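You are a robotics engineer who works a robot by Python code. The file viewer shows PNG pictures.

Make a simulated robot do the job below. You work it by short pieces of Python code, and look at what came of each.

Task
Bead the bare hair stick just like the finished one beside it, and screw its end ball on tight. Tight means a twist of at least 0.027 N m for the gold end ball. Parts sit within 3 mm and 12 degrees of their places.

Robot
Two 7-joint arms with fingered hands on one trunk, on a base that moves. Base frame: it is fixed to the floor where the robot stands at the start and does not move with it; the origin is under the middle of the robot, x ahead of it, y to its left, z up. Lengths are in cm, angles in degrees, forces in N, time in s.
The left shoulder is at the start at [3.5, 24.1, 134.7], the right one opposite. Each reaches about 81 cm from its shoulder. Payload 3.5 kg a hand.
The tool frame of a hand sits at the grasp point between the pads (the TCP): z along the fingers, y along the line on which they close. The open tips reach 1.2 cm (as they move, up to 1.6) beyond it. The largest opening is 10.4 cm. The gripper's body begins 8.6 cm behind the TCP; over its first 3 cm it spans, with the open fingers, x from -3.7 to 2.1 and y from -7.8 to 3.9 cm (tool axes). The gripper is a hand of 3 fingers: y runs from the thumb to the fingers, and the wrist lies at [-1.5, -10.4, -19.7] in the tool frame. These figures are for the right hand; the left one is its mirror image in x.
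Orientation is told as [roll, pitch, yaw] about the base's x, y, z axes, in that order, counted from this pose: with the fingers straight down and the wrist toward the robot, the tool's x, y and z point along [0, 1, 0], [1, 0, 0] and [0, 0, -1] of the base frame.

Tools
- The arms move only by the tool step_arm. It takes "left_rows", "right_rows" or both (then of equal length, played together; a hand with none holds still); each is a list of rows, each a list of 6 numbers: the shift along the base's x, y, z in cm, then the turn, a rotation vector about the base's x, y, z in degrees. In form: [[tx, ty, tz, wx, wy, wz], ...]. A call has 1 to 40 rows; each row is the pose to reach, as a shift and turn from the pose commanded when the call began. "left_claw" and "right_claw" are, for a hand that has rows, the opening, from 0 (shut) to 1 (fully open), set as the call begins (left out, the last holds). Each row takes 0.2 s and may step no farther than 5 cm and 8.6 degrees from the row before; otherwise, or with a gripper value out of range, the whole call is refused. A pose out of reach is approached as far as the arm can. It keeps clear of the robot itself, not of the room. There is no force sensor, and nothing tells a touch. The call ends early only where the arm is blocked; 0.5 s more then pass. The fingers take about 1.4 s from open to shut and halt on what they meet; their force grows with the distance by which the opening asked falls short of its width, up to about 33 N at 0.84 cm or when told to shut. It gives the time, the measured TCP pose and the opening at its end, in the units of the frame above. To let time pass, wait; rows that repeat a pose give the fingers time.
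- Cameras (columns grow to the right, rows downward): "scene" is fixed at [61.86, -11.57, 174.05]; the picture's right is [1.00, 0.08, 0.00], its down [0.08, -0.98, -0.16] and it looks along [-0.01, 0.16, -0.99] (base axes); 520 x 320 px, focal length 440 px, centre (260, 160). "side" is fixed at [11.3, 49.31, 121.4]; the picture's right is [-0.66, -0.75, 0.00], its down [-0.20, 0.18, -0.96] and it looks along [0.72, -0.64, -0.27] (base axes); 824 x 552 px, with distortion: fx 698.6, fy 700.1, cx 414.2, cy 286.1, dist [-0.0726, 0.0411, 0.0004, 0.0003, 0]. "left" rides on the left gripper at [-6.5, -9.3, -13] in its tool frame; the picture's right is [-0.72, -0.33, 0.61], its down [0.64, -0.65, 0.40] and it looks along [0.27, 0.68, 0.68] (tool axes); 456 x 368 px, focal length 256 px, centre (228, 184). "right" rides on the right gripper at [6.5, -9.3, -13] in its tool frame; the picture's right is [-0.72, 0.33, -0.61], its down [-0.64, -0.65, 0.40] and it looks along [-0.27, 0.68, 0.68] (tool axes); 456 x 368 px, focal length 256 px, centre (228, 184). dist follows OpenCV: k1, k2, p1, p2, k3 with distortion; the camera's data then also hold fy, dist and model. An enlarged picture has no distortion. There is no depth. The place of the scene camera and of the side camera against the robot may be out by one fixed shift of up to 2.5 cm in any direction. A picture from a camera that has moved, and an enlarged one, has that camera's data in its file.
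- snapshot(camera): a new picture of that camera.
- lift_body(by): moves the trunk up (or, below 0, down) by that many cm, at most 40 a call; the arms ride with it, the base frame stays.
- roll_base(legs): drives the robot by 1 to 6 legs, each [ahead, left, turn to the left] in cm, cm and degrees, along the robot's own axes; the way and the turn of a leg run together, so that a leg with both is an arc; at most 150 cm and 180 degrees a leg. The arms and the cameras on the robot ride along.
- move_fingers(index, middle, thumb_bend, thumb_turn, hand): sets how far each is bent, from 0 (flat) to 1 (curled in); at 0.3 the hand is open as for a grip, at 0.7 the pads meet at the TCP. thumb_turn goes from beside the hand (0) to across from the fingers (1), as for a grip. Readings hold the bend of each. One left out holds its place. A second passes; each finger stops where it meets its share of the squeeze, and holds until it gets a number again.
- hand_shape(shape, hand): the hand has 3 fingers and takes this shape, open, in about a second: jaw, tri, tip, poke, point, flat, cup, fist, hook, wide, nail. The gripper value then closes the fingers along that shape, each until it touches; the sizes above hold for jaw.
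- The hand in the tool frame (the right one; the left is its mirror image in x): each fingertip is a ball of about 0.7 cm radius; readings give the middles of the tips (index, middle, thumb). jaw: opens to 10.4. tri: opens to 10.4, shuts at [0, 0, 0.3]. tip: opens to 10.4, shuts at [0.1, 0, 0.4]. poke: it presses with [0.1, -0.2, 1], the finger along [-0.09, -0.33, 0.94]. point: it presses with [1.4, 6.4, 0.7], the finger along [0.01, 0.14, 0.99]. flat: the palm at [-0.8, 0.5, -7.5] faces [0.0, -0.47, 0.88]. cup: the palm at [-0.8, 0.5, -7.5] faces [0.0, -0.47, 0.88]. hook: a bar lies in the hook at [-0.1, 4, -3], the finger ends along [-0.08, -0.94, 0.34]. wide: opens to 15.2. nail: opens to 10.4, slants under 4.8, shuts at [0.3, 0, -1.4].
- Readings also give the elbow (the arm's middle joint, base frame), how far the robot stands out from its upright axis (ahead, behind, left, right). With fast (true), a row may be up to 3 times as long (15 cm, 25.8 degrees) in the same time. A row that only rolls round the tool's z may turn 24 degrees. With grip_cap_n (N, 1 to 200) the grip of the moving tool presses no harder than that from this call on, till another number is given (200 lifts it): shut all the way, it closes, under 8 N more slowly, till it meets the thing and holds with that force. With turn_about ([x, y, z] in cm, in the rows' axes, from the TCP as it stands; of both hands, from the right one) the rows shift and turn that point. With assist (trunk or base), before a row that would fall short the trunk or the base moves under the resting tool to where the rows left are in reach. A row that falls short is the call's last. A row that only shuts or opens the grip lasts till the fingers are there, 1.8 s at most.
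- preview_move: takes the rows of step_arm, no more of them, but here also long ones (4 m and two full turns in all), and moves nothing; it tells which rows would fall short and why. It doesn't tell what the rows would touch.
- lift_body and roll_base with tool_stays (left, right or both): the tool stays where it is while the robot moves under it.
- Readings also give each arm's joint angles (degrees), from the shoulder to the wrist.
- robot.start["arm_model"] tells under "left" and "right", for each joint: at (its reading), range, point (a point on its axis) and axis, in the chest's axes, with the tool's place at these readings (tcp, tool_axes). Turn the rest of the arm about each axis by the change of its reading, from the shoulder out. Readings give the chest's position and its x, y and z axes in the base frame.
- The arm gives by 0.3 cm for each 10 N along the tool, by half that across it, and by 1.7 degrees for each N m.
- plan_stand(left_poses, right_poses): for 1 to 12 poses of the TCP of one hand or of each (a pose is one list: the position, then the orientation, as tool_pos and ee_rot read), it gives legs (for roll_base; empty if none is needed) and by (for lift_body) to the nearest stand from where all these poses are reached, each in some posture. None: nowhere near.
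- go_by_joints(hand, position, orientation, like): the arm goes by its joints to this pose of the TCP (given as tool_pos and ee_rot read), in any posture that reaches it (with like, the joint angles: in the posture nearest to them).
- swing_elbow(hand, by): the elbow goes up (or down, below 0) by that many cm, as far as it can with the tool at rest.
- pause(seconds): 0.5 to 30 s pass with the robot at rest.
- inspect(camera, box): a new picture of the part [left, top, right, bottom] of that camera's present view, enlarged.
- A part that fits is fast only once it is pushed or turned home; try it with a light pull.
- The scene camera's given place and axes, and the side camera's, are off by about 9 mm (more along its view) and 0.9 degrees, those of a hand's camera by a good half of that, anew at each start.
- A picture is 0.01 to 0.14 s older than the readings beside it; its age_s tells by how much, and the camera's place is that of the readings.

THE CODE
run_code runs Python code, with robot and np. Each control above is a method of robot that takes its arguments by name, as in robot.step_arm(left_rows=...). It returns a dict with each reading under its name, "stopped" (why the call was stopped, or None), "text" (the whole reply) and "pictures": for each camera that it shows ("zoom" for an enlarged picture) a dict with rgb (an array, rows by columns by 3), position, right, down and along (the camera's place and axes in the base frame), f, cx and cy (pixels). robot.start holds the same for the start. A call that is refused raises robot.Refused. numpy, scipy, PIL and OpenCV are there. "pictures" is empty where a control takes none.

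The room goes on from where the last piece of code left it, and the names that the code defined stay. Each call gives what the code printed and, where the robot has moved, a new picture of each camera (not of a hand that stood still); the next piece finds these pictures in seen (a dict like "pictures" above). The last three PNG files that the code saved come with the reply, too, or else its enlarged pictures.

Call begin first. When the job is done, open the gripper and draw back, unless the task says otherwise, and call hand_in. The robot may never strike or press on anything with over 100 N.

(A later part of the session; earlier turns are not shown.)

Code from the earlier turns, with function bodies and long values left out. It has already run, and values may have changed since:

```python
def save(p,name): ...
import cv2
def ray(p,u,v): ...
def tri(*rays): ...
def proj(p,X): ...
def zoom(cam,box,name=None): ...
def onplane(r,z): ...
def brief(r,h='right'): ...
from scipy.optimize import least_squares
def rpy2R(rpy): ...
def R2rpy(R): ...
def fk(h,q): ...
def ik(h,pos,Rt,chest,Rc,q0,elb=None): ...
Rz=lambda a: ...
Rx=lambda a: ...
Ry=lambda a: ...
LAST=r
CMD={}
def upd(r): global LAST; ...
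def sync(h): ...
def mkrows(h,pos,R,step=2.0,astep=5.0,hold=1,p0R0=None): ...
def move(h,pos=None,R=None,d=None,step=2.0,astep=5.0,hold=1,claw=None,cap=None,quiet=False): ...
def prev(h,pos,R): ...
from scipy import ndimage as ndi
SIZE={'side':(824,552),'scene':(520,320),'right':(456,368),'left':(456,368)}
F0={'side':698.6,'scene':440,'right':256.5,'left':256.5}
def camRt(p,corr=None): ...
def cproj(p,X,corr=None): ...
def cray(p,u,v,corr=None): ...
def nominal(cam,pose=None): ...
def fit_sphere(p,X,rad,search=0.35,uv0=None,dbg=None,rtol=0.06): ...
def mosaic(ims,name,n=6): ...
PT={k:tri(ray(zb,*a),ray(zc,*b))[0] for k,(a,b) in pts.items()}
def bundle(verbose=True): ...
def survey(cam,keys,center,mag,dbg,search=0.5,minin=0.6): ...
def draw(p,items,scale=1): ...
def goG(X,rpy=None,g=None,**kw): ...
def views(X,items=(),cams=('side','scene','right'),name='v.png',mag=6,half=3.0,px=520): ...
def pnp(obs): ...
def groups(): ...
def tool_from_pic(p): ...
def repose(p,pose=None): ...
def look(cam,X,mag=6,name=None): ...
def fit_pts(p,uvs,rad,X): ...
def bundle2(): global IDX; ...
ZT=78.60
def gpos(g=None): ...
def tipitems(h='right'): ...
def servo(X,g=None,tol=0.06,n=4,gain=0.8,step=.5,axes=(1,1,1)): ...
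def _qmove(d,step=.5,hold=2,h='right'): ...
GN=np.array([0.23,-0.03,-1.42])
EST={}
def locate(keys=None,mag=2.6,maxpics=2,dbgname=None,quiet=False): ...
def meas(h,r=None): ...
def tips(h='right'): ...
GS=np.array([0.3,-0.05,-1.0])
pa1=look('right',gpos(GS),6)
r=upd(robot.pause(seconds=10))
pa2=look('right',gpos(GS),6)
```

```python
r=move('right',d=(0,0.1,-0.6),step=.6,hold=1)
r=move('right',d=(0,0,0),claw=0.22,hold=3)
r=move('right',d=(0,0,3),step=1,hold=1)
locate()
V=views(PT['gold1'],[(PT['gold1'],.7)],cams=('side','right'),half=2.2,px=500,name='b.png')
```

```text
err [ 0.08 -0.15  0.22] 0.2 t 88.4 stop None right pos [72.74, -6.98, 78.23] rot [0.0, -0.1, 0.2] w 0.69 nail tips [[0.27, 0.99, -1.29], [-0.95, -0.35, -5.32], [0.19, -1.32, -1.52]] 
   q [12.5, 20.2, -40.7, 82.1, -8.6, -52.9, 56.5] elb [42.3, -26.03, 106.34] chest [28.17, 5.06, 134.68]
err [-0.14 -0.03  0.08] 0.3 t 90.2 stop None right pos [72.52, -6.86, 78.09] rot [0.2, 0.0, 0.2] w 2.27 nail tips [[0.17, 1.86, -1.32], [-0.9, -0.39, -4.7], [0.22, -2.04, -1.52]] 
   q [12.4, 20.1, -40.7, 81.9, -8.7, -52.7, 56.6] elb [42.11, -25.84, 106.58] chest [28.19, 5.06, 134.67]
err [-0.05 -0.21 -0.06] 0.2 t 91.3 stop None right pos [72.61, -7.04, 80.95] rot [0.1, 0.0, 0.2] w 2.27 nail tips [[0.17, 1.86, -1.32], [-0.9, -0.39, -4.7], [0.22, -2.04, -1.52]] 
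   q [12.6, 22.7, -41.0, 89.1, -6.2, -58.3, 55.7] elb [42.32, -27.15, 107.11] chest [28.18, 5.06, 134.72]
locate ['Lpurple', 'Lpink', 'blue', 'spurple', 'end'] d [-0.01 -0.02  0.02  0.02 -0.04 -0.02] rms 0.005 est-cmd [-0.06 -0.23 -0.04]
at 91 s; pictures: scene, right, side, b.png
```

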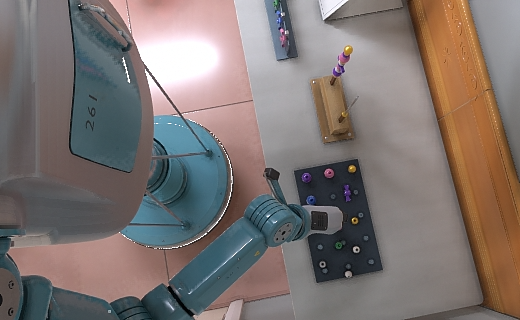

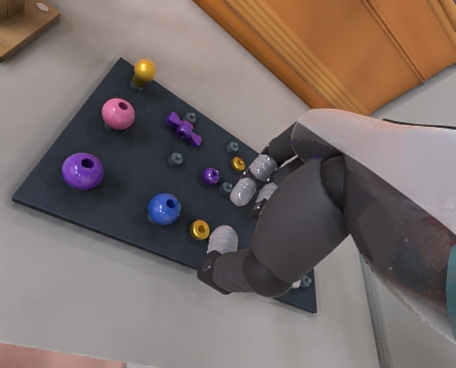

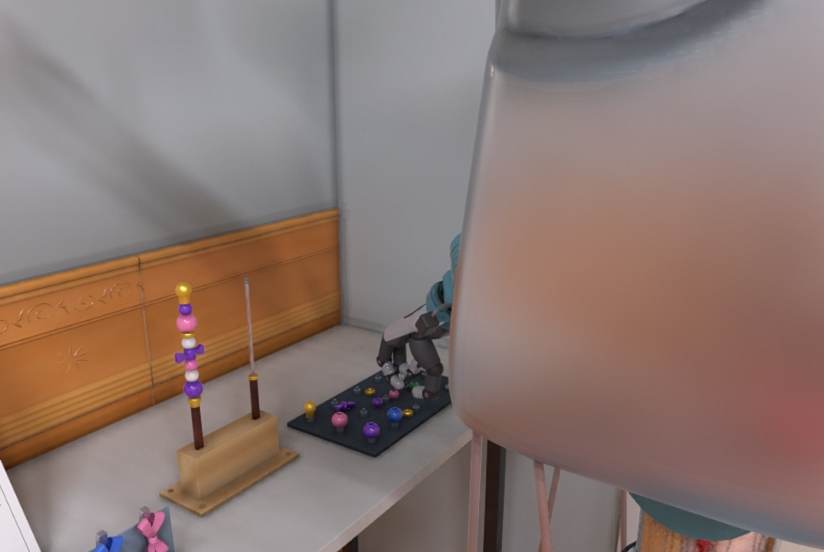

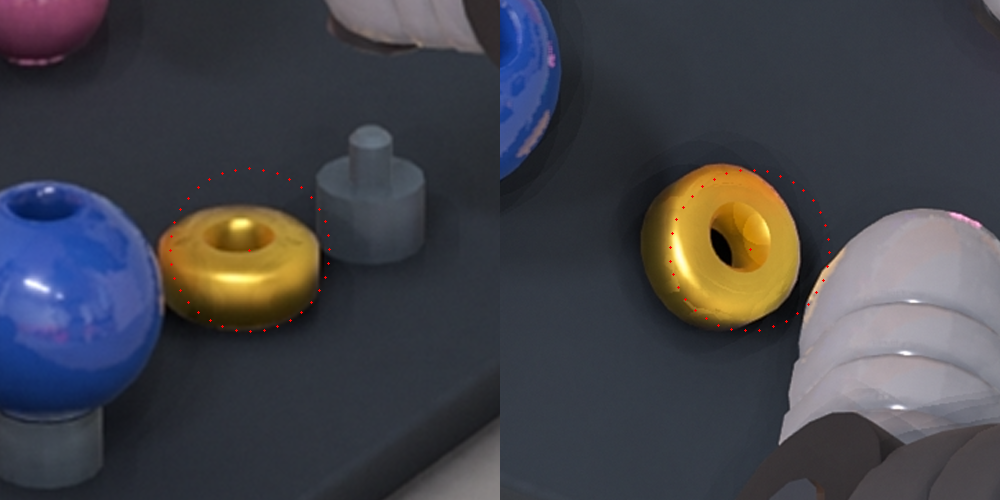

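```python
def frame(a):
    a=np.array(a,float);a/=np.linalg.norm(a); e1=np.cross([0,1,0] if abs(a[1])<.9 else [1,0,0],a);e1/=np.linalg.norm(e1); return np.array([e1,np.cross(a,e1),a]).T
def revolve(prof,n=48):
    th=np.linspace(0,2*np.pi,n,endpoint=False)
    return np.concatenate([np.c_[r*np.cos(th),r*np.sin(th),np.full(n,z)] for r,z in prof])
def ringprof(R=.7,H=.3,e=.18):
    a=np.linspace(0,np.pi/2,6); pr=[(R-e+e*np.cos(t),H-e+e*np.sin(t)) for t in a]; return pr+[(r,-z) for r,z in pr]
RING=revolve(ringprof())
def support(p,pts3,dirs):
    return (cproj(p,pts3)@dirs.T).max(0)
def goldness(rgb):
    x=rgb.astype('f4'); return (x[...,0]-x[...,2])/(x.sum(2)+60)
def ring_edges(p,X,ax,model=RING,rng=.22,dark_only=True):
    th=np.linspace(0,2*np.pi,60,endpoint=False); D=np.c_[np.cos(th),np.sin(th)]
    uv=cproj(p,X+model@frame(ax).T); sc=p['f']/np.linalg.norm(X-p['position'])
    hull=cv2.convexHull(uv.astype('f4'))[:,0]; hull=np.r_[hull,hull[:1]]
    s=np.r_[0,np.cumsum(np.linalg.norm(np.diff(hull,axis=0),axis=1))]; ss=np.linspace(0,s[-1],61)[:-1]
    f=lambda t:np.c_[np.interp(t%s[-1],s,hull[:,0]),np.interp(t%s[-1],s,hull[:,1])]
    C=f(ss); T=f(ss+s[-1]/80)-f(ss-s[-1]/80); N=np.c_[T[:,1],-T[:,0]]; N/=np.linalg.norm(N,axis=1)[:,None]
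    N*=np.sign(((C-C.mean(0))*N).sum(1))[:,None]
    g=cv2.GaussianBlur(goldness(p['rgb']),(0,0),max(.7,sc*.01)); lum=p['rgb'].astype('f4').mean(2)
    t=np.linspace(-rng,rng,45)*sc; out=[]
    for c,n in zip(C,N):
        q=c+t[:,None]*n-.5; v=ndi.map_coordinates(g,[q[:,1],q[:,0]],order=1); dv=v[:-4]-v[4:]; k=dv.argmax()
        if dv[k]<.07 or k in(0,len(dv)-1): continue
        e=c+t[k+2]*n; o=e+n*.07*sc-.5
        if dark_only and ndi.map_coordinates(lum,[[o[1]],[o[0]]],order=1)[0]>85: continue
        out.append((e,n))
    return out,sc
def fit_ring(ps,X,ax=(0,0,1),model=RING,tilt=True,zfix=None,dark_only=True,name=None,sig=.3):
    X=np.array(X,float); F=frame(ax); x=np.r_[X,0,0]
    A=lambda x:F@np.array([x[3],x[4],1])/np.linalg.norm([x[3],x[4],1])
    for rng in(.3,.15,.08):
        E=[ring_edges(p,x[:3],A(x),model,rng,dark_only) for p in ps]
        def res(x):
            e=[]
            for p,(ed,sc) in zip(ps,E):
                if not ed: continue
                P=np.array([a for a,b in ed]);N=np.array([b for a,b in ed])
                e.append(((P*N).sum(1)-support(p,x[:3]+model@frame(A(x)).T,N))/sc/.015)
            return np.concatenate(e+[(x[:3]-X)/sig,x[3:]/(.2 if tilt else 1e-4),[0 if zfix is None else (x[2]-zfix)/.005]])
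        s=least_squares(res,x,loss='cauchy',diff_step=None,x_scale=.1); x=s.x
    ims=[]
    for p,(ed,sc) in zip(ps,E):
        im=p['rgb'].copy()
        h=cv2.convexHull((cproj(p,x[:3]+model@frame(A(x)).T)*16-8).astype('i4')); cv2.polylines(im,[h],True,(0,255,0),1,cv2.LINE_AA,4)
        h=(cproj(p,x[:3]+revolve([(.3,.3)])@frame(A(x)).T)*16-8).astype('i4'); cv2.polylines(im,[h],True,(0,255,255),1,cv2.LINE_AA,4)
        for e,n in ed: cv2.circle(im,tuple(int(v) for v in e),1,(255,0,0),-1)
        ims.append(im)
    if name: mosaic(ims,name,3)
    print('ring',x[:3].round(3),'axis',A(x).round(3),'n',[len(e[0]) for e in E],'med',(np.median(abs(s.fun[:-6]))*.015).round(3))
    return x[:3],A(x)
X,a=fit_ring([V['side_'],V['right_']],PT['gold1']+[-.1,.15,0],name='a.png')
PT['gold1']=X
def pegpos(i,j):
    return PT['Lpurple'][:2]+j*(PT['end'][:2]-PT['Lpurple'][:2])/2+i*np.array([(PT['end']-PT['Lpurple'])[1],-(PT['end']-PT['Lpurple'])[0]])/2
print(pegpos(2,0),pegpos(1,0),PT['blue'])
o=onplane(cray(V['side_'],370,133),ZT+1.08); print(o)
r=move('right',d=(0,0,4))
r=upd(robot.hand_shape(shape='tip',hand='right'))
r=move('right',d=(0,0,0),claw=0.23,hold=3)
```

```text
ring [72.323 -6.528 79.093] axis [-0.073 -0.045  0.996] n [7, 40] med 0.003
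[72.516 -8.212] [71.27  -3.379] [71.265 -3.385 80.122]
[72.476 -8.17  79.68 ]
err [ 0.15 -0.12  0.01] 0.2 t 92.2 stop None right pos [72.81, -6.95, 85.02] rot [0.1, -0.1, 0.2] w 2.28 nail tips [[0.17, 1.86, -1.32], [-0.9, -0.39, -4.7], [0.22, -2.04, -1.52]] 
   q [13.0, 24.4, -39.6, 97.5, -3.4, -65.7, 53.3] elb [42.54, -27.84, 107.1] chest [28.19, 5.06, 134.72]
err [ 0.13 -0.13 -0.01] 0.2 t 95.4 stop None right pos [72.79, -6.96, 85.0] rot [0.1, 0.0, 0.2] w 2.3 tip tips [[0.02, 1.84, 0.26], [-0.86, -0.25, -4.8], [0.05, -2.01, 0.19]] 
   q [12.9, 24.4, -39.6, 97.5, -3.4, -65.7, 53.4] elb [42.54, -27.84, 107.1] chest [28.18, 5.06, 134.72]
at 95 s; pictures: scene, right, side, a.png
```

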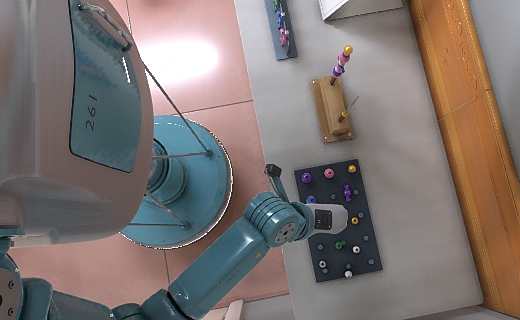

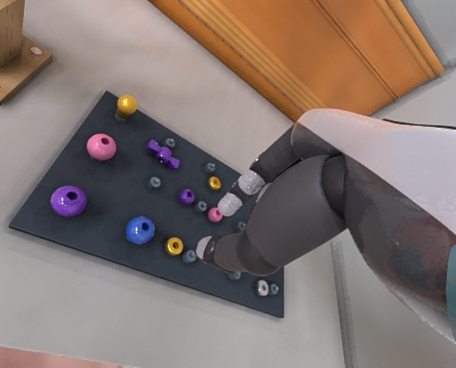

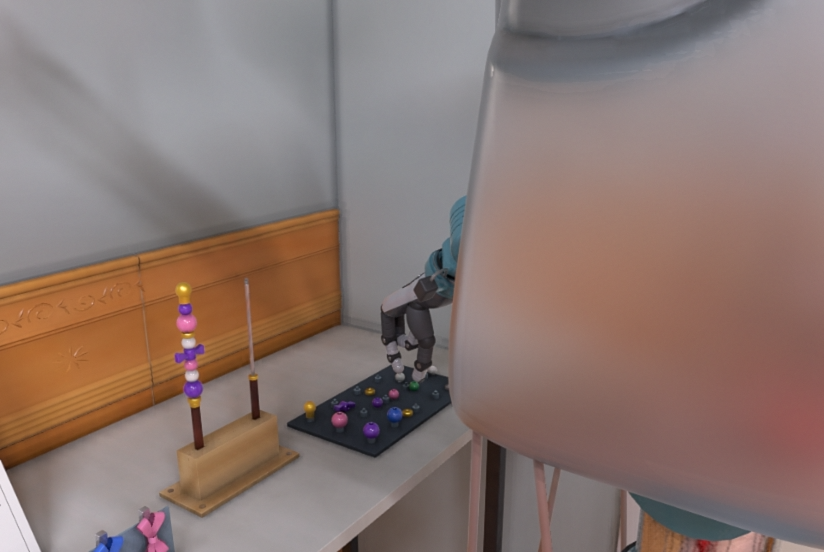

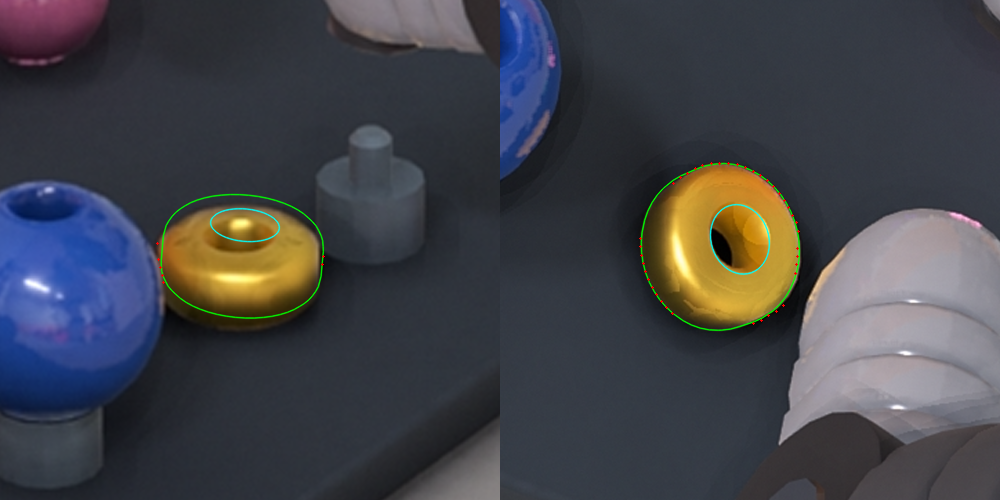

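```python
def ring_edges(p,X,ax,model=RING,rng=.22,dark_only=True):
    uv=cproj(p,X+model@frame(ax).T); sc=p['f']/np.linalg.norm(X-p['position'])
    hull=cv2.convexHull(uv.astype('f4'))[:,0]; hull=np.r_[hull,hull[:1]]
    s=np.r_[0,np.cumsum(np.linalg.norm(np.diff(hull,axis=0),axis=1))]; ss=np.linspace(0,s[-1],61)[:-1]
    f=lambda t:np.c_[np.interp(t%s[-1],s,hull[:,0]),np.interp(t%s[-1],s,hull[:,1])]
    C=f(ss); T=f(ss+s[-1]/80)-f(ss-s[-1]/80); N=np.c_[T[:,1],-T[:,0]]; N/=np.linalg.norm(N,axis=1)[:,None]
    N*=np.sign(((C-C.mean(0))*N).sum(1))[:,None]
    x=p['rgb'].astype('f4'); g=cv2.GaussianBlur(np.clip(x[...,0]-x[...,2],-20,70),(0,0),max(.7,sc*.01)); lum=x.mean(2)
    t=np.arange(-rng-.03,rng+.031,.01)*sc; out=[]
    for c,n in zip(C,N):
        q=c+t[:,None]*n-.5; v=ndi.map_coordinates(g,[q[:,1],q[:,0]],order=1); dv=v[:-6]-v[6:]; k=dv.argmax()
        if dv[k]<18 or k in(0,len(dv)-1): continue
        e=c+t[k+3]*n; o=e+n*.07*sc-.5
        if dark_only and ndi.map_coordinates(lum,[[o[1]],[o[0]]],order=1)[0]>85: continue
        out.append((e,n))
    return out,sc
X,a=fit_ring([V['side_'],V['right_']],PT['gold1']+[.1,0,-.15],name='a.png',tilt=False)
PT['gold1']=X
PT['peg20']=np.array([72.49,-8.19,ZT+1.08])
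G=np.array([0.02,-.03,.35])
def vservo(X,g=None,tol=.05,n=4,keys=None,gain=.9):
    X=np.array(X,float)
    for i in range(n+1):
        if EST.get('t')!=LAST['t']: locate(keys,quiet=True)
        e=X-gpos(g)
        if np.linalg.norm(e)<tol or i==n: break
        if _qmove(e*gain)['stopped']: break
    print('vservo',i,'rest',(-e).round(3),'est-cmd',(meas('right')[0]-CMD['right'][0]).round(2))
r=goG(np.r_[X[:2],ZT+2.0],step=1,hold=2)
vservo(np.r_[X[:2],ZT+1.2],n=2)
V=views(gpos()-[0,0,.4],tipitems(),cams=('side','right'),half=3,px=560,name='b.png')
```

```text
ring [72.449 -6.599 78.92 ] axis [-0.  0.  1.] n [58, 60] med 0.011
err [-0.01 -0.02  0.05] 0.2 t 96.9 stop None right pos [72.47, -6.64, 81.0] rot [0.1, 0.0, 0.2] w 2.3 tip tips [[0.02, 1.84, 0.26], [-0.94, -0.33, -4.69], [0.05, -2.01, 0.19]] 
   q [12.0, 21.9, -40.4, 89.3, -6.8, -58.5, 55.2] elb [41.67, -27.01, 106.73] chest [28.18, 5.05, 134.72]
vservo 2 rest [0.005 0.023 0.019] est-cmd [-0.04 -0.06 -0.01]
at 99 s; pictures: scene, right, side, a.png, b.png
```

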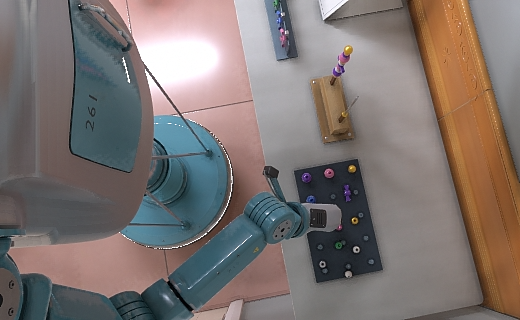

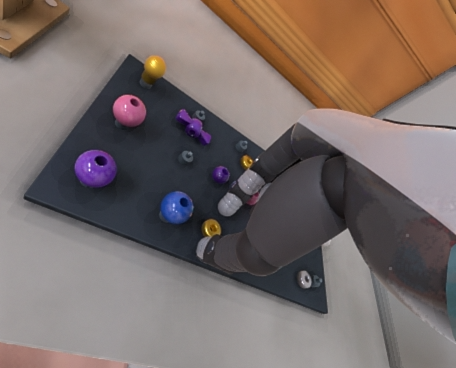

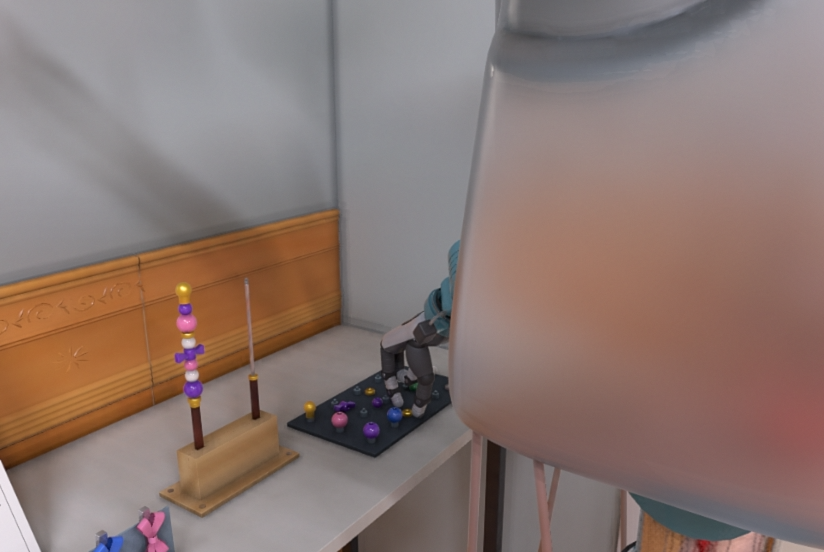

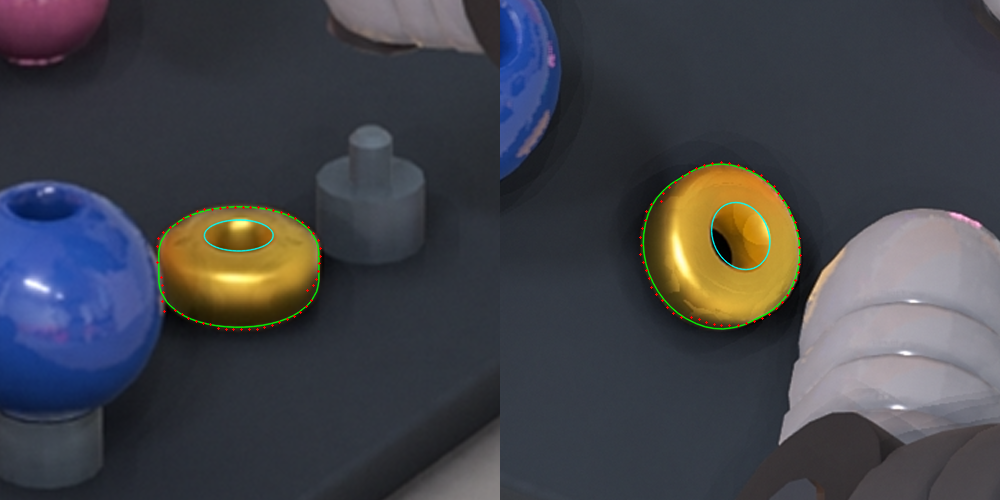

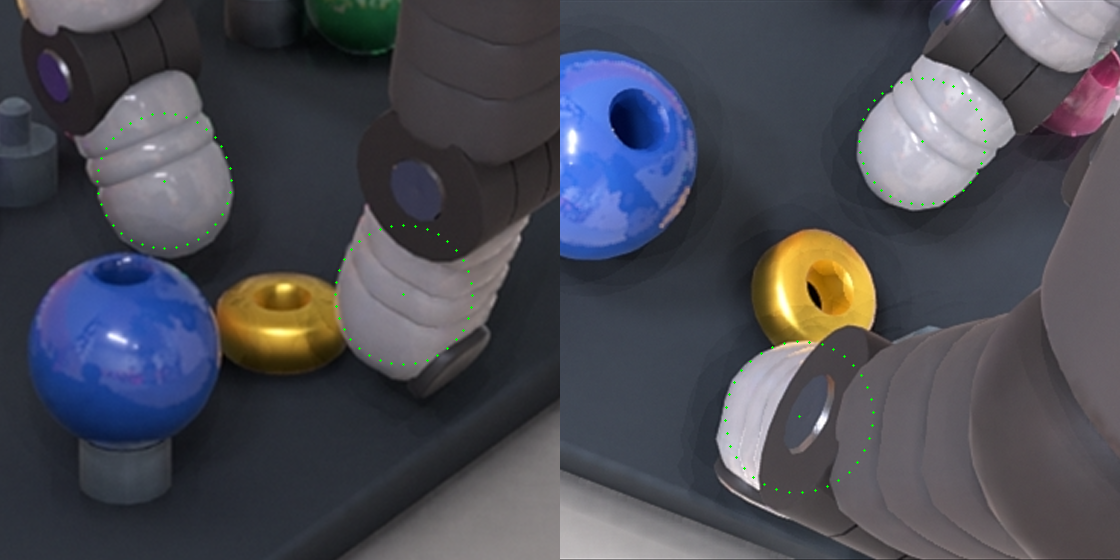

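```python
ZT=78.62
_qmove(np.array([0,0,-.42])); locate(); print(gpos()-[*X[:2],ZT])
if gpos()[2]-ZT>.74:
    _qmove(np.r_[(X-gpos())[:2],-.1]); locate(); print(gpos()-[*X[:2],ZT])
r=move('right',d=(0,0,0),claw=0,cap=4,hold=3)
r=move('right',d=(0,0,1.5),step=.75,hold=1)
locate()
Xs=gpos()-[0,0,.45]
V=views(Xs,[],cams=('side','right'),half=2.2,px=500,name='b.png')
Xs,ax=fit_ring([V['side_'],V['right_']],Xs,name='b.png')
tp,TR_=meas('right'); GS=TR_.T@(Xs-tp); print('in hand',GS)
```

```text
locate ['Lpurple', 'Lpink', 'blue', 'spurple', 'end'] d [ 0.02  0.11 -0.03 -0.1   0.01  0.06] rms 0.002 est-cmd [-0.14 -0.01  0.07]
[-0.092  0.073  0.861]
locate ['Lpurple', 'Lpink', 'blue', 'spurple', 'end'] d [ 0.02  0.11 -0.03 -0.06  0.02  0.03] rms 0.002 est-cmd [-0.18  0.05  0.16]
[-0.043  0.059  0.849]
err [-0.07  0.02  0.14] 0.3 t 101.6 stop None right pos [72.54, -6.59, 79.8] rot [0.2, -0.1, 0.2] w 0.81 tip tips [[0.09, 0.98, 0.4], [-0.84, -0.42, -4.91], [0.06, -1.08, 0.2]] 
   q [12.2, 20.9, -40.5, 86.3, -7.8, -56.3, 55.7] elb [41.96, -26.3, 106.61] chest [28.17, 5.06, 134.72]
err [-0.12 -0.08  0.04] 0.3 t 102.7 stop None right pos [72.49, -6.69, 81.2] rot [0.2, 0.0, 0.2] w 0.0 tip tips [[0.1, 0.72, 0.37], [-0.75, -0.41, -4.78], [-0.02, -0.7, 0.33]] 
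   q [12.1, 21.8, -40.0, 89.6, -6.6, -59.0, 54.7] elb [42.01, -26.87, 106.81] chest [28.18, 5.05, 134.72]
locate ['Lpurple', 'Lpink', 'spurple', 'blue'] d [ 0.09  0.    0.08 -0.05  0.01  0.02] rms 0.002 est-cmd [-0.04 -0.08  0.12]
ring [72.527 -6.848 80.327] axis [-0.013 -0.6    0.8  ] n [9, 3] med 0.008
in hand [-0.161 -0.05   0.956]
at 103 s; pictures: scene, right, side, b.png
```

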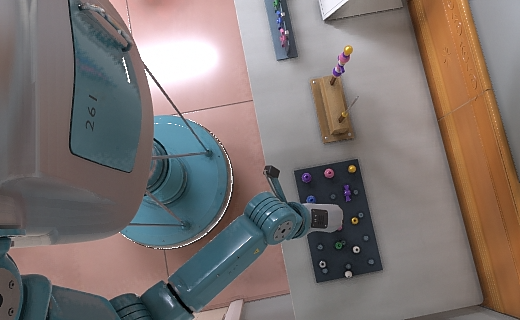

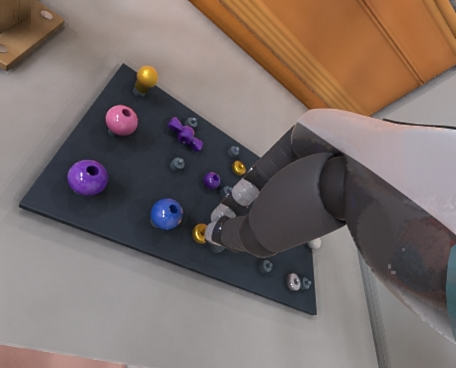

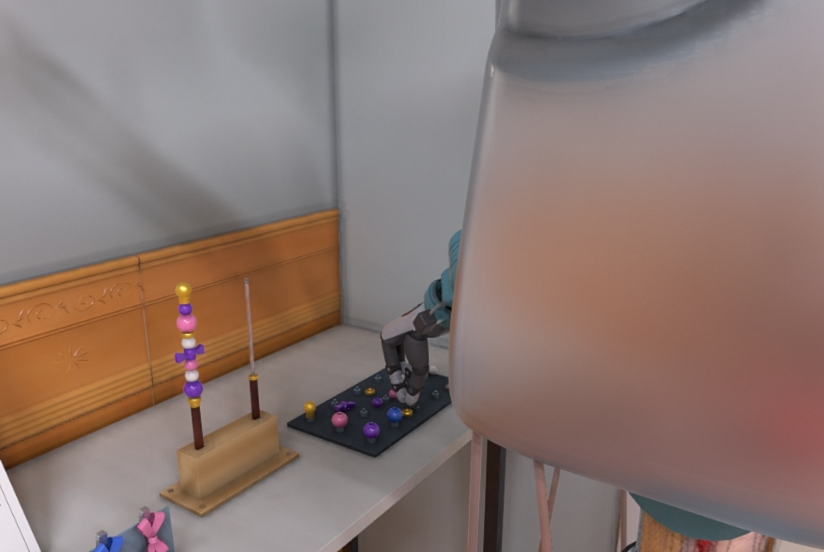

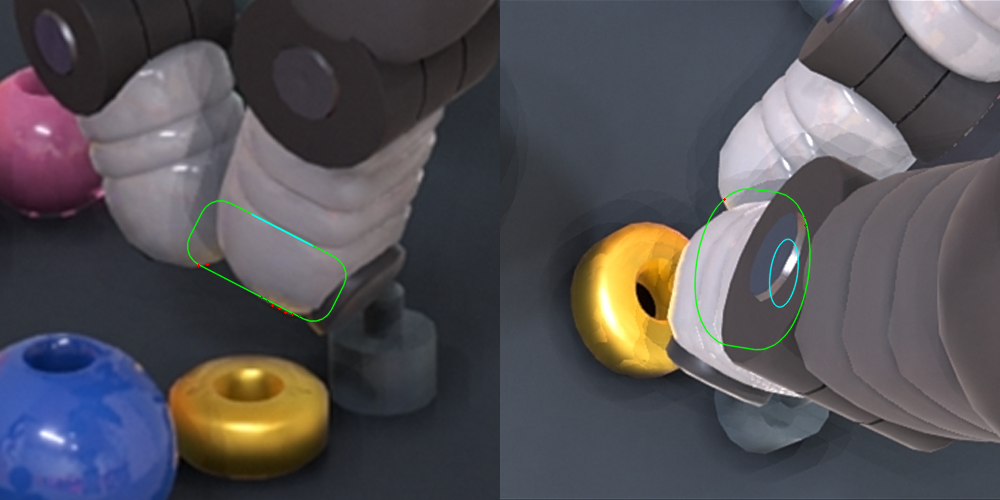

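```python
r=move('right',d=(0,0,5))
r=upd(robot.hand_shape(shape='nail',hand='right'))
r=move('right',d=(0,0,0),claw=0.22,hold=3)
def find_ring(k,zc,cams=('side','right'),name='a.png'):
    if 'right' in cams and EST.get('t')!=LAST['t']: locate(quiet=True)
    V=views(PT[k],[],cams=cams,half=1.8,px=400,name='tmp.png')
    X,a=fit_ring([V[c+'_'] for c in cams],np.r_[PT[k][:2],zc],name=name,tilt=False,zfix=zc); PT[k]=X; return X
X=find_ring('gold1',ZT+.3)
GN=np.array([0.28,-0.08,-1.42])
r=goG(np.r_[X[:2],ZT+2.0],g=GN,step=1,hold=2)
vservo(np.r_[X[:2],ZT+1.1],GN,n=2)
_qmove(np.array([0,0,-.4])); locate(); print(gpos(GN)-[*X[:2],ZT])
_qmove(np.r_[(X-gpos(GN))[:2],-.1]); locate(); print(gpos(GN)-[*X[:2],ZT]); brief(LAST)
V=views(gpos(GN)-[0,0,.3],tipitems(),cams=('side','right'),half=3,px=560,name='b.png')
```

```text
err [0.01 0.08 0.21] 0.3 t 103.8 stop None right pos [72.62, -6.53, 86.37] rot [0.2, 0.0, 0.2] w 0.0 tip tips [[0.28, 0.58, 0.43], [-0.83, -0.3, -5.44], [0.02, -0.56, 0.32]] 
   q [13.1, 24.5, -39.4, 100.1, -3.0, -68.4, 52.9] elb [42.79, -27.76, 106.99] chest [28.18, 5.05, 134.72]
err [0.01 0.09 0.17] 0.3 t 107.4 stop None right pos [72.62, -6.52, 86.33] rot [0.2, 0.0, 0.2] w 2.3 nail tips [[0.22, 1.86, -1.49], [-0.89, -0.4, -4.72], [0.25, -1.93, -1.53]] 
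   q [13.2, 24.4, -39.4, 100.0, -3.1, -68.3, 52.9] elb [42.79, -27.76, 106.99] chest [28.18, 5.06, 134.72]
ring [72.5   -6.602 78.917] axis [-0.  0.  1.] n [55, 60] med 0.013
err [-0.07 -0.05  0.02] 0.2 t 109.3 stop None right pos [72.51, -6.93, 79.22] rot [0.1, -0.1, 0.2] w 2.3 nail tips [[0.13, 1.91, -1.45], [-0.89, -0.4, -4.72], [0.25, -1.93, -1.53]] 
   q [12.6, 21.4, -41.3, 85.1, -7.6, -55.2, 56.6] elb [42.13, -26.55, 106.42] chest [28.19, 5.05, 134.7]
vservo 2 rest [-0.017 -0.007  0.01 ] est-cmd [-0.05 -0.08  0.14]
locate ['Lpurple', 'Lpink', 'blue', 'spurple', 'end'] d [ 0.06  0.08 -0.07 -0.06  0.    0.  ] rms 0.002 est-cmd [-0.04 -0.2   0.13]
[-0.011 -0.125  0.703]
locate ['Lpurple', 'Lpink', 'end', 'blue', 'spurple'] d [-0.05  0.02  0.01 -0.12 -0.01 -0.01] rms 0.003 est-cmd [-0.05 -0.23  0.21]
[-0.005 -0.023  0.683]
t 112.3 stop None right pos [72.63, -6.92, 77.87] rot [0.2, -0.1, 0.2] w 2.29 nail tips [[0.17, 1.76, -1.36], [-0.89, -0.4, -4.72], [0.25, -1.93, -1.53]] 
   q [12.7, 20.1, -41.4, 81.3, -9.0, -52.4, 57.4] elb [41.9, -26.17, 106.51] chest [28.16, 5.05, 134.7]
at 112 s; pictures: scene, right, side, tmp.png, a.png, b.png
```

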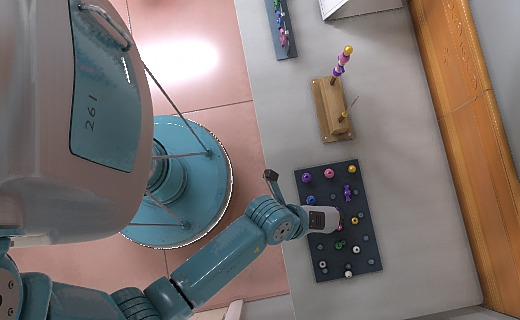

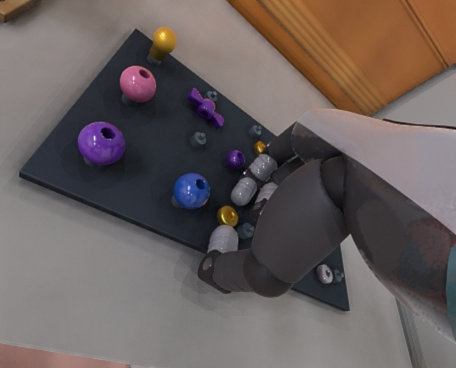

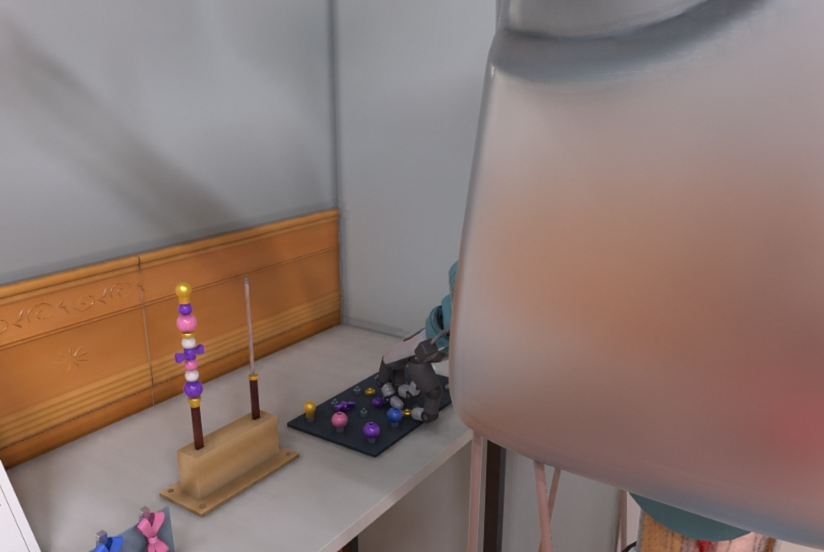

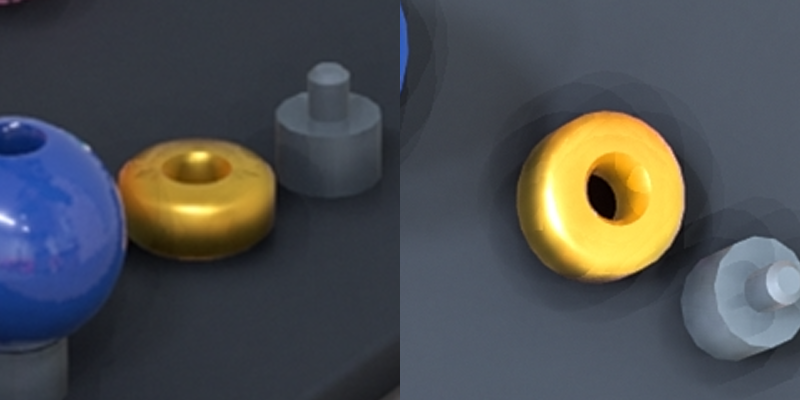

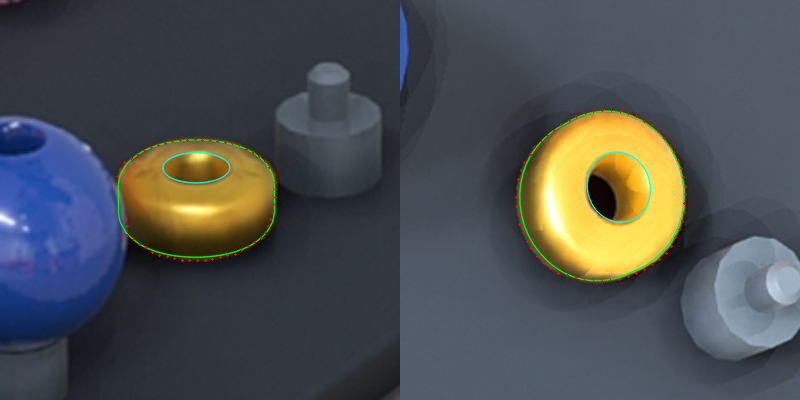

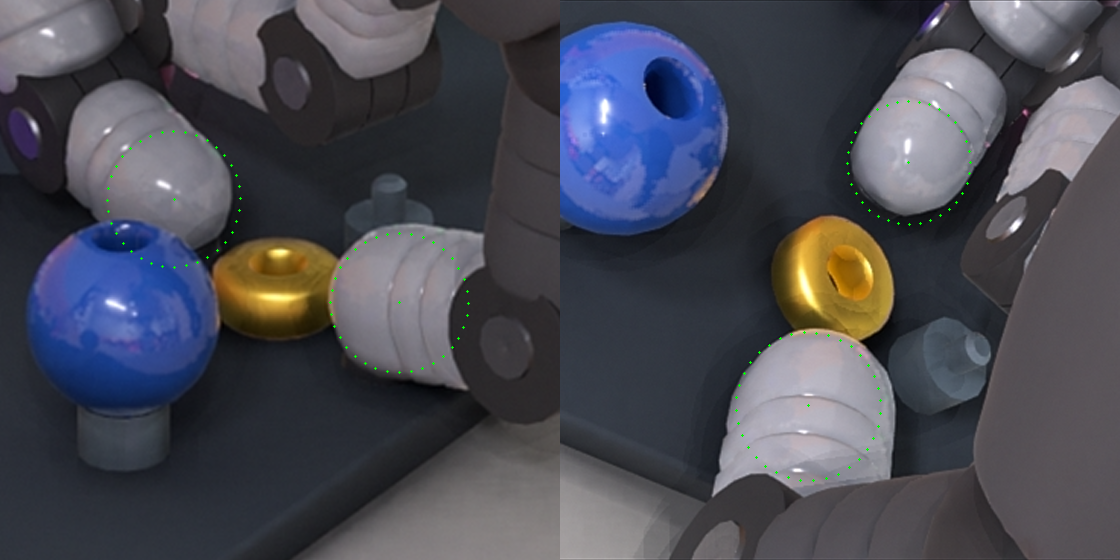

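```python
def views(X,items=(),cams=('side','scene','right'),name='v.png',mag=6,half=3.0,px=520):
    ims=[];P={}
    for c in cams:
        n=nominal(c); dist=np.linalg.norm(np.array(X)-n['position'])
        m=min(mag,SIZE[c][1]/(2*half/dist*F0[c]))
        p=look(c,X,m)
        if p is None: continue
        P[c]=p; u,v=cproj(p,np.array(X,float)); s=px/(2*half/dist*p['f'])
        M=np.array([[s,0,px/2-s*u+(s-1)/2],[0,s,px/2-s*v+(s-1)/2]])
        q=dict(p); q['rgb']=cv2.warpAffine(p['rgb'],M,(px,px),flags=cv2.INTER_CUBIC)
        q['f']=p['f']*s; q['cx']=px/2+s*(p['cx']-u); q['cy']=px/2+s*(p['cy']-v); P[c+'_']=q
        ims.append(draw(q,items))
    if name: mosaic(ims,name,3)
    return P
r=move('right',d=(0,0,0),claw=0,cap=5,hold=1)
r=move('right',d=(0,0,1.7),step=.8,hold=1)
locate()
Xs=gpos(GN)-[0,0,.42]
V=views(Xs,[],cams=('side','right'),half=2.2,px=500,name=None)
Xs,ax=fit_ring([V['side_'],V['right_']],Xs,name='b.png')
tp,TR_=meas('right'); GS=TR_.T@(Xs-tp); print('in hand',GS)
```

```text
err [ 0.07 -0.11  0.21] 0.3 t 113.2 stop None right pos [72.69, -6.79, 77.88] rot [0.2, -0.1, 0.2] w 1.12 nail tips [[0.28, 1.1, -1.35], [-0.89, -0.4, -4.72], [0.22, -1.41, -1.5]] 
   q [12.8, 20.1, -41.4, 81.3, -8.9, -52.4, 57.4] elb [42.23, -25.64, 106.35] chest [28.18, 5.06, 134.7]
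err [-0.   -0.04  0.1 ] 0.3 t 114.4 stop None right pos [72.62, -6.72, 79.47] rot [0.2, 0.0, 0.2] w 0.82 nail tips [[0.4, 1.05, -1.42], [-0.9, -0.38, -5.58], [0.31, -1.29, -1.48]] 
   q [12.6, 21.0, -41.0, 85.3, -7.8, -55.6, 56.3] elb [42.04, -26.38, 106.75] chest [28.19, 5.05, 134.7]
locate ['Lpurple', 'Lpink', 'blue', 'spurple', 'end'] d [-0.04 -0.01 -0.04 -0.13 -0.01  0.02] rms 0.002 est-cmd [-0.04 -0.05  0.05]
ring [72.407 -6.406 80.305] axis [-0.066  0.081  0.995] n [30, 27] med 0.008
in hand [ 0.322 -0.176 -0.879]
at 114 s; pictures: scene, right, side, b.png
```

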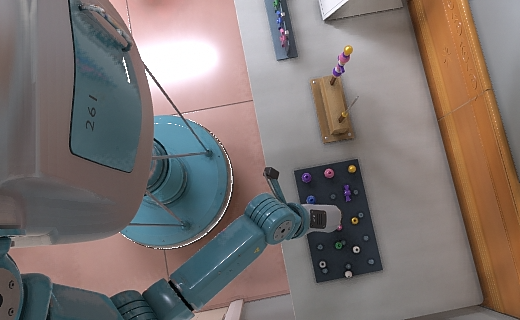

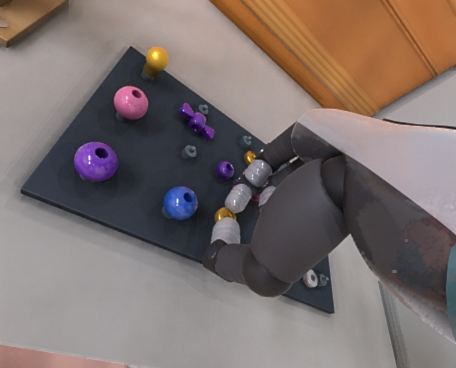

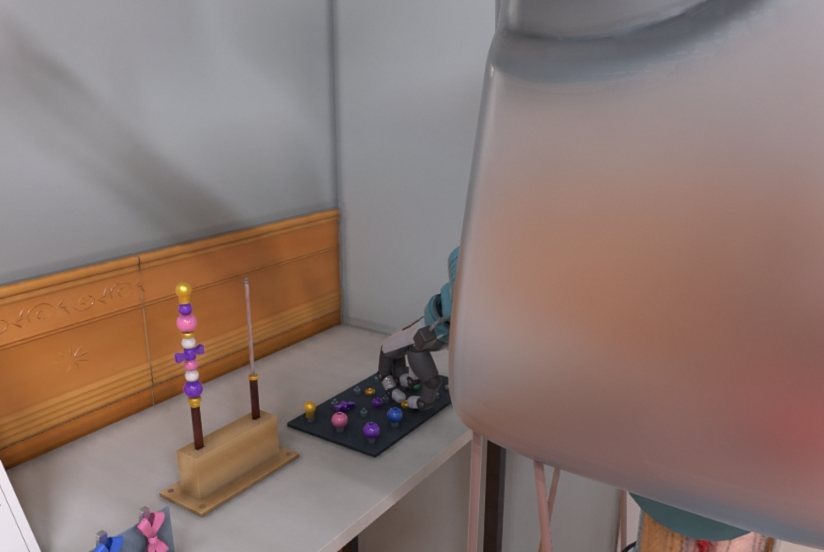

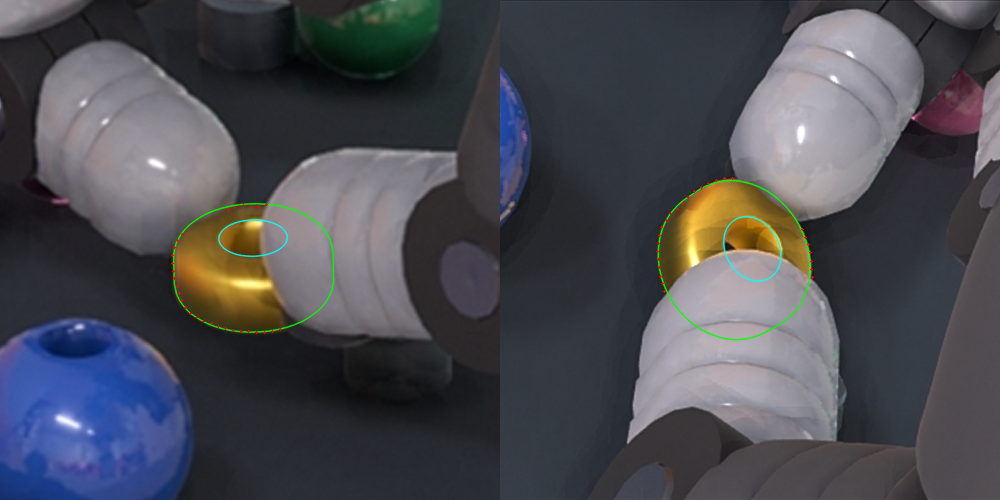

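```python
tgt=np.array([72.47,-8.17,80.2])
_qmove(tgt-Xs,step=1,hold=1); locate(quiet=True); print(gpos(GS)-tgt)
vservo(tgt,GS,n=2,tol=.05)
V=views(gpos(GS)-[0,0,.4],[],cams=('side','right'),half=2.0,px=500,name=None)
Xs,ax=fit_ring([V['side_'],V['right_']],gpos(GS),name='b.png')
```

```text
[-0.102 -0.025  0.016]
vservo 1 rest [-0.005 -0.036  0.018] est-cmd [-0.14 -0.11  0.09]
ring [72.477 -8.215 80.199] axis [-0.09   0.062  0.994] n [30, 27] med 0.008
at 116 s; pictures: scene, right, side, b.png
```

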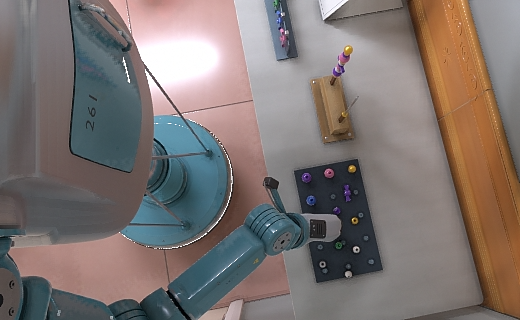

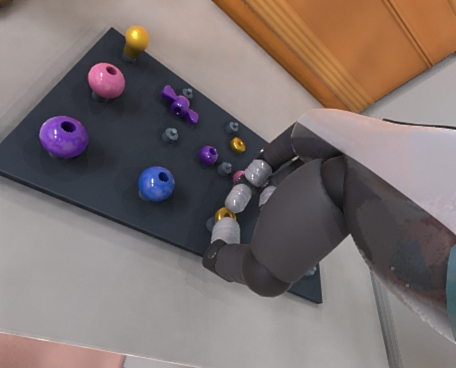

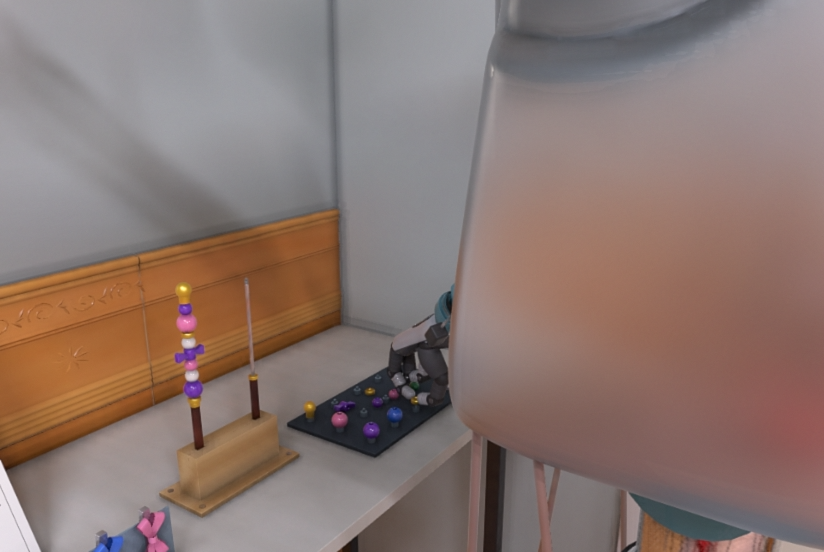

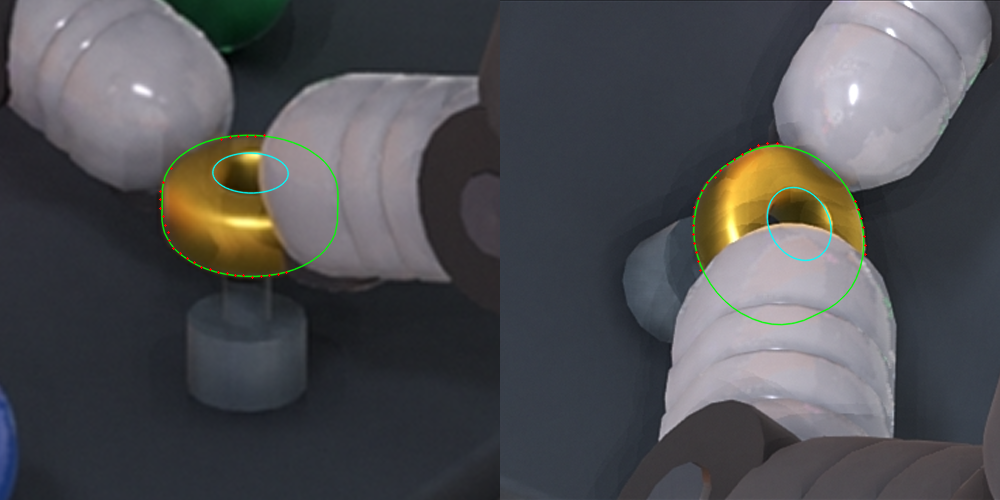

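```python
_qmove(np.array([0.0,0.03,-.6]),step=.3,hold=1); locate(quiet=True); print(gpos(GS))
r=move('right',d=(0,0,0),claw=0.19,hold=2)
r=move('right',d=(0,0,6),step=1.2)
PT['gold1']=np.array([72.49,-8.19,ZT+.9]); locate()
V=views(PT['gold1'],[],cams=('side','right'),half=1.8,px=400,name=None)
X,a=fit_ring([V['side_'],V['right_']],PT['gold1'],name='a.png'); PT['gold1']=X
```

```text
[72.453 -8.18  79.57 ]
err [-0.23 -0.13  0.03] 0.2 t 118.5 stop None right pos [72.55, -8.52, 78.68] rot [0.1, 0.0, 0.2] w 1.91 nail tips [[0.35, 1.8, -1.29], [-0.87, -0.39, -4.83], [0.34, -1.8, -1.45]] 
   q [11.7, 22.8, -40.2, 84.4, -6.7, -53.0, 55.9] elb [41.84, -27.29, 106.86] chest [28.19, 5.06, 134.7]
err [-0.08  0.01  0.09] 0.2 t 120.0 stop None right pos [72.7, -8.38, 84.74] rot [0.1, -0.1, 0.2] w 1.91 nail tips [[0.35, 1.8, -1.29], [-0.87, -0.39, -4.83], [0.34, -1.8, -1.45]] 
   q [12.2, 26.8, -39.1, 98.2, -2.1, -64.3, 53.4] elb [42.25, -29.3, 107.59] chest [28.19, 5.06, 134.68]
locate ['Lpurple', 'Lpink', 'end', 'spurple', 'blue', 'spink'] d [-0.01 -0.09 -0.01  0.06 -0.06  0.01] rms 0.004 est-cmd [-0.09 -0.08  0.08]
ring [72.474 -8.22  79.51 ] axis [-0.012  0.007  1.   ] n [60, 54] med 0.009
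at 120 s; pictures: scene, right, side, a.png
```

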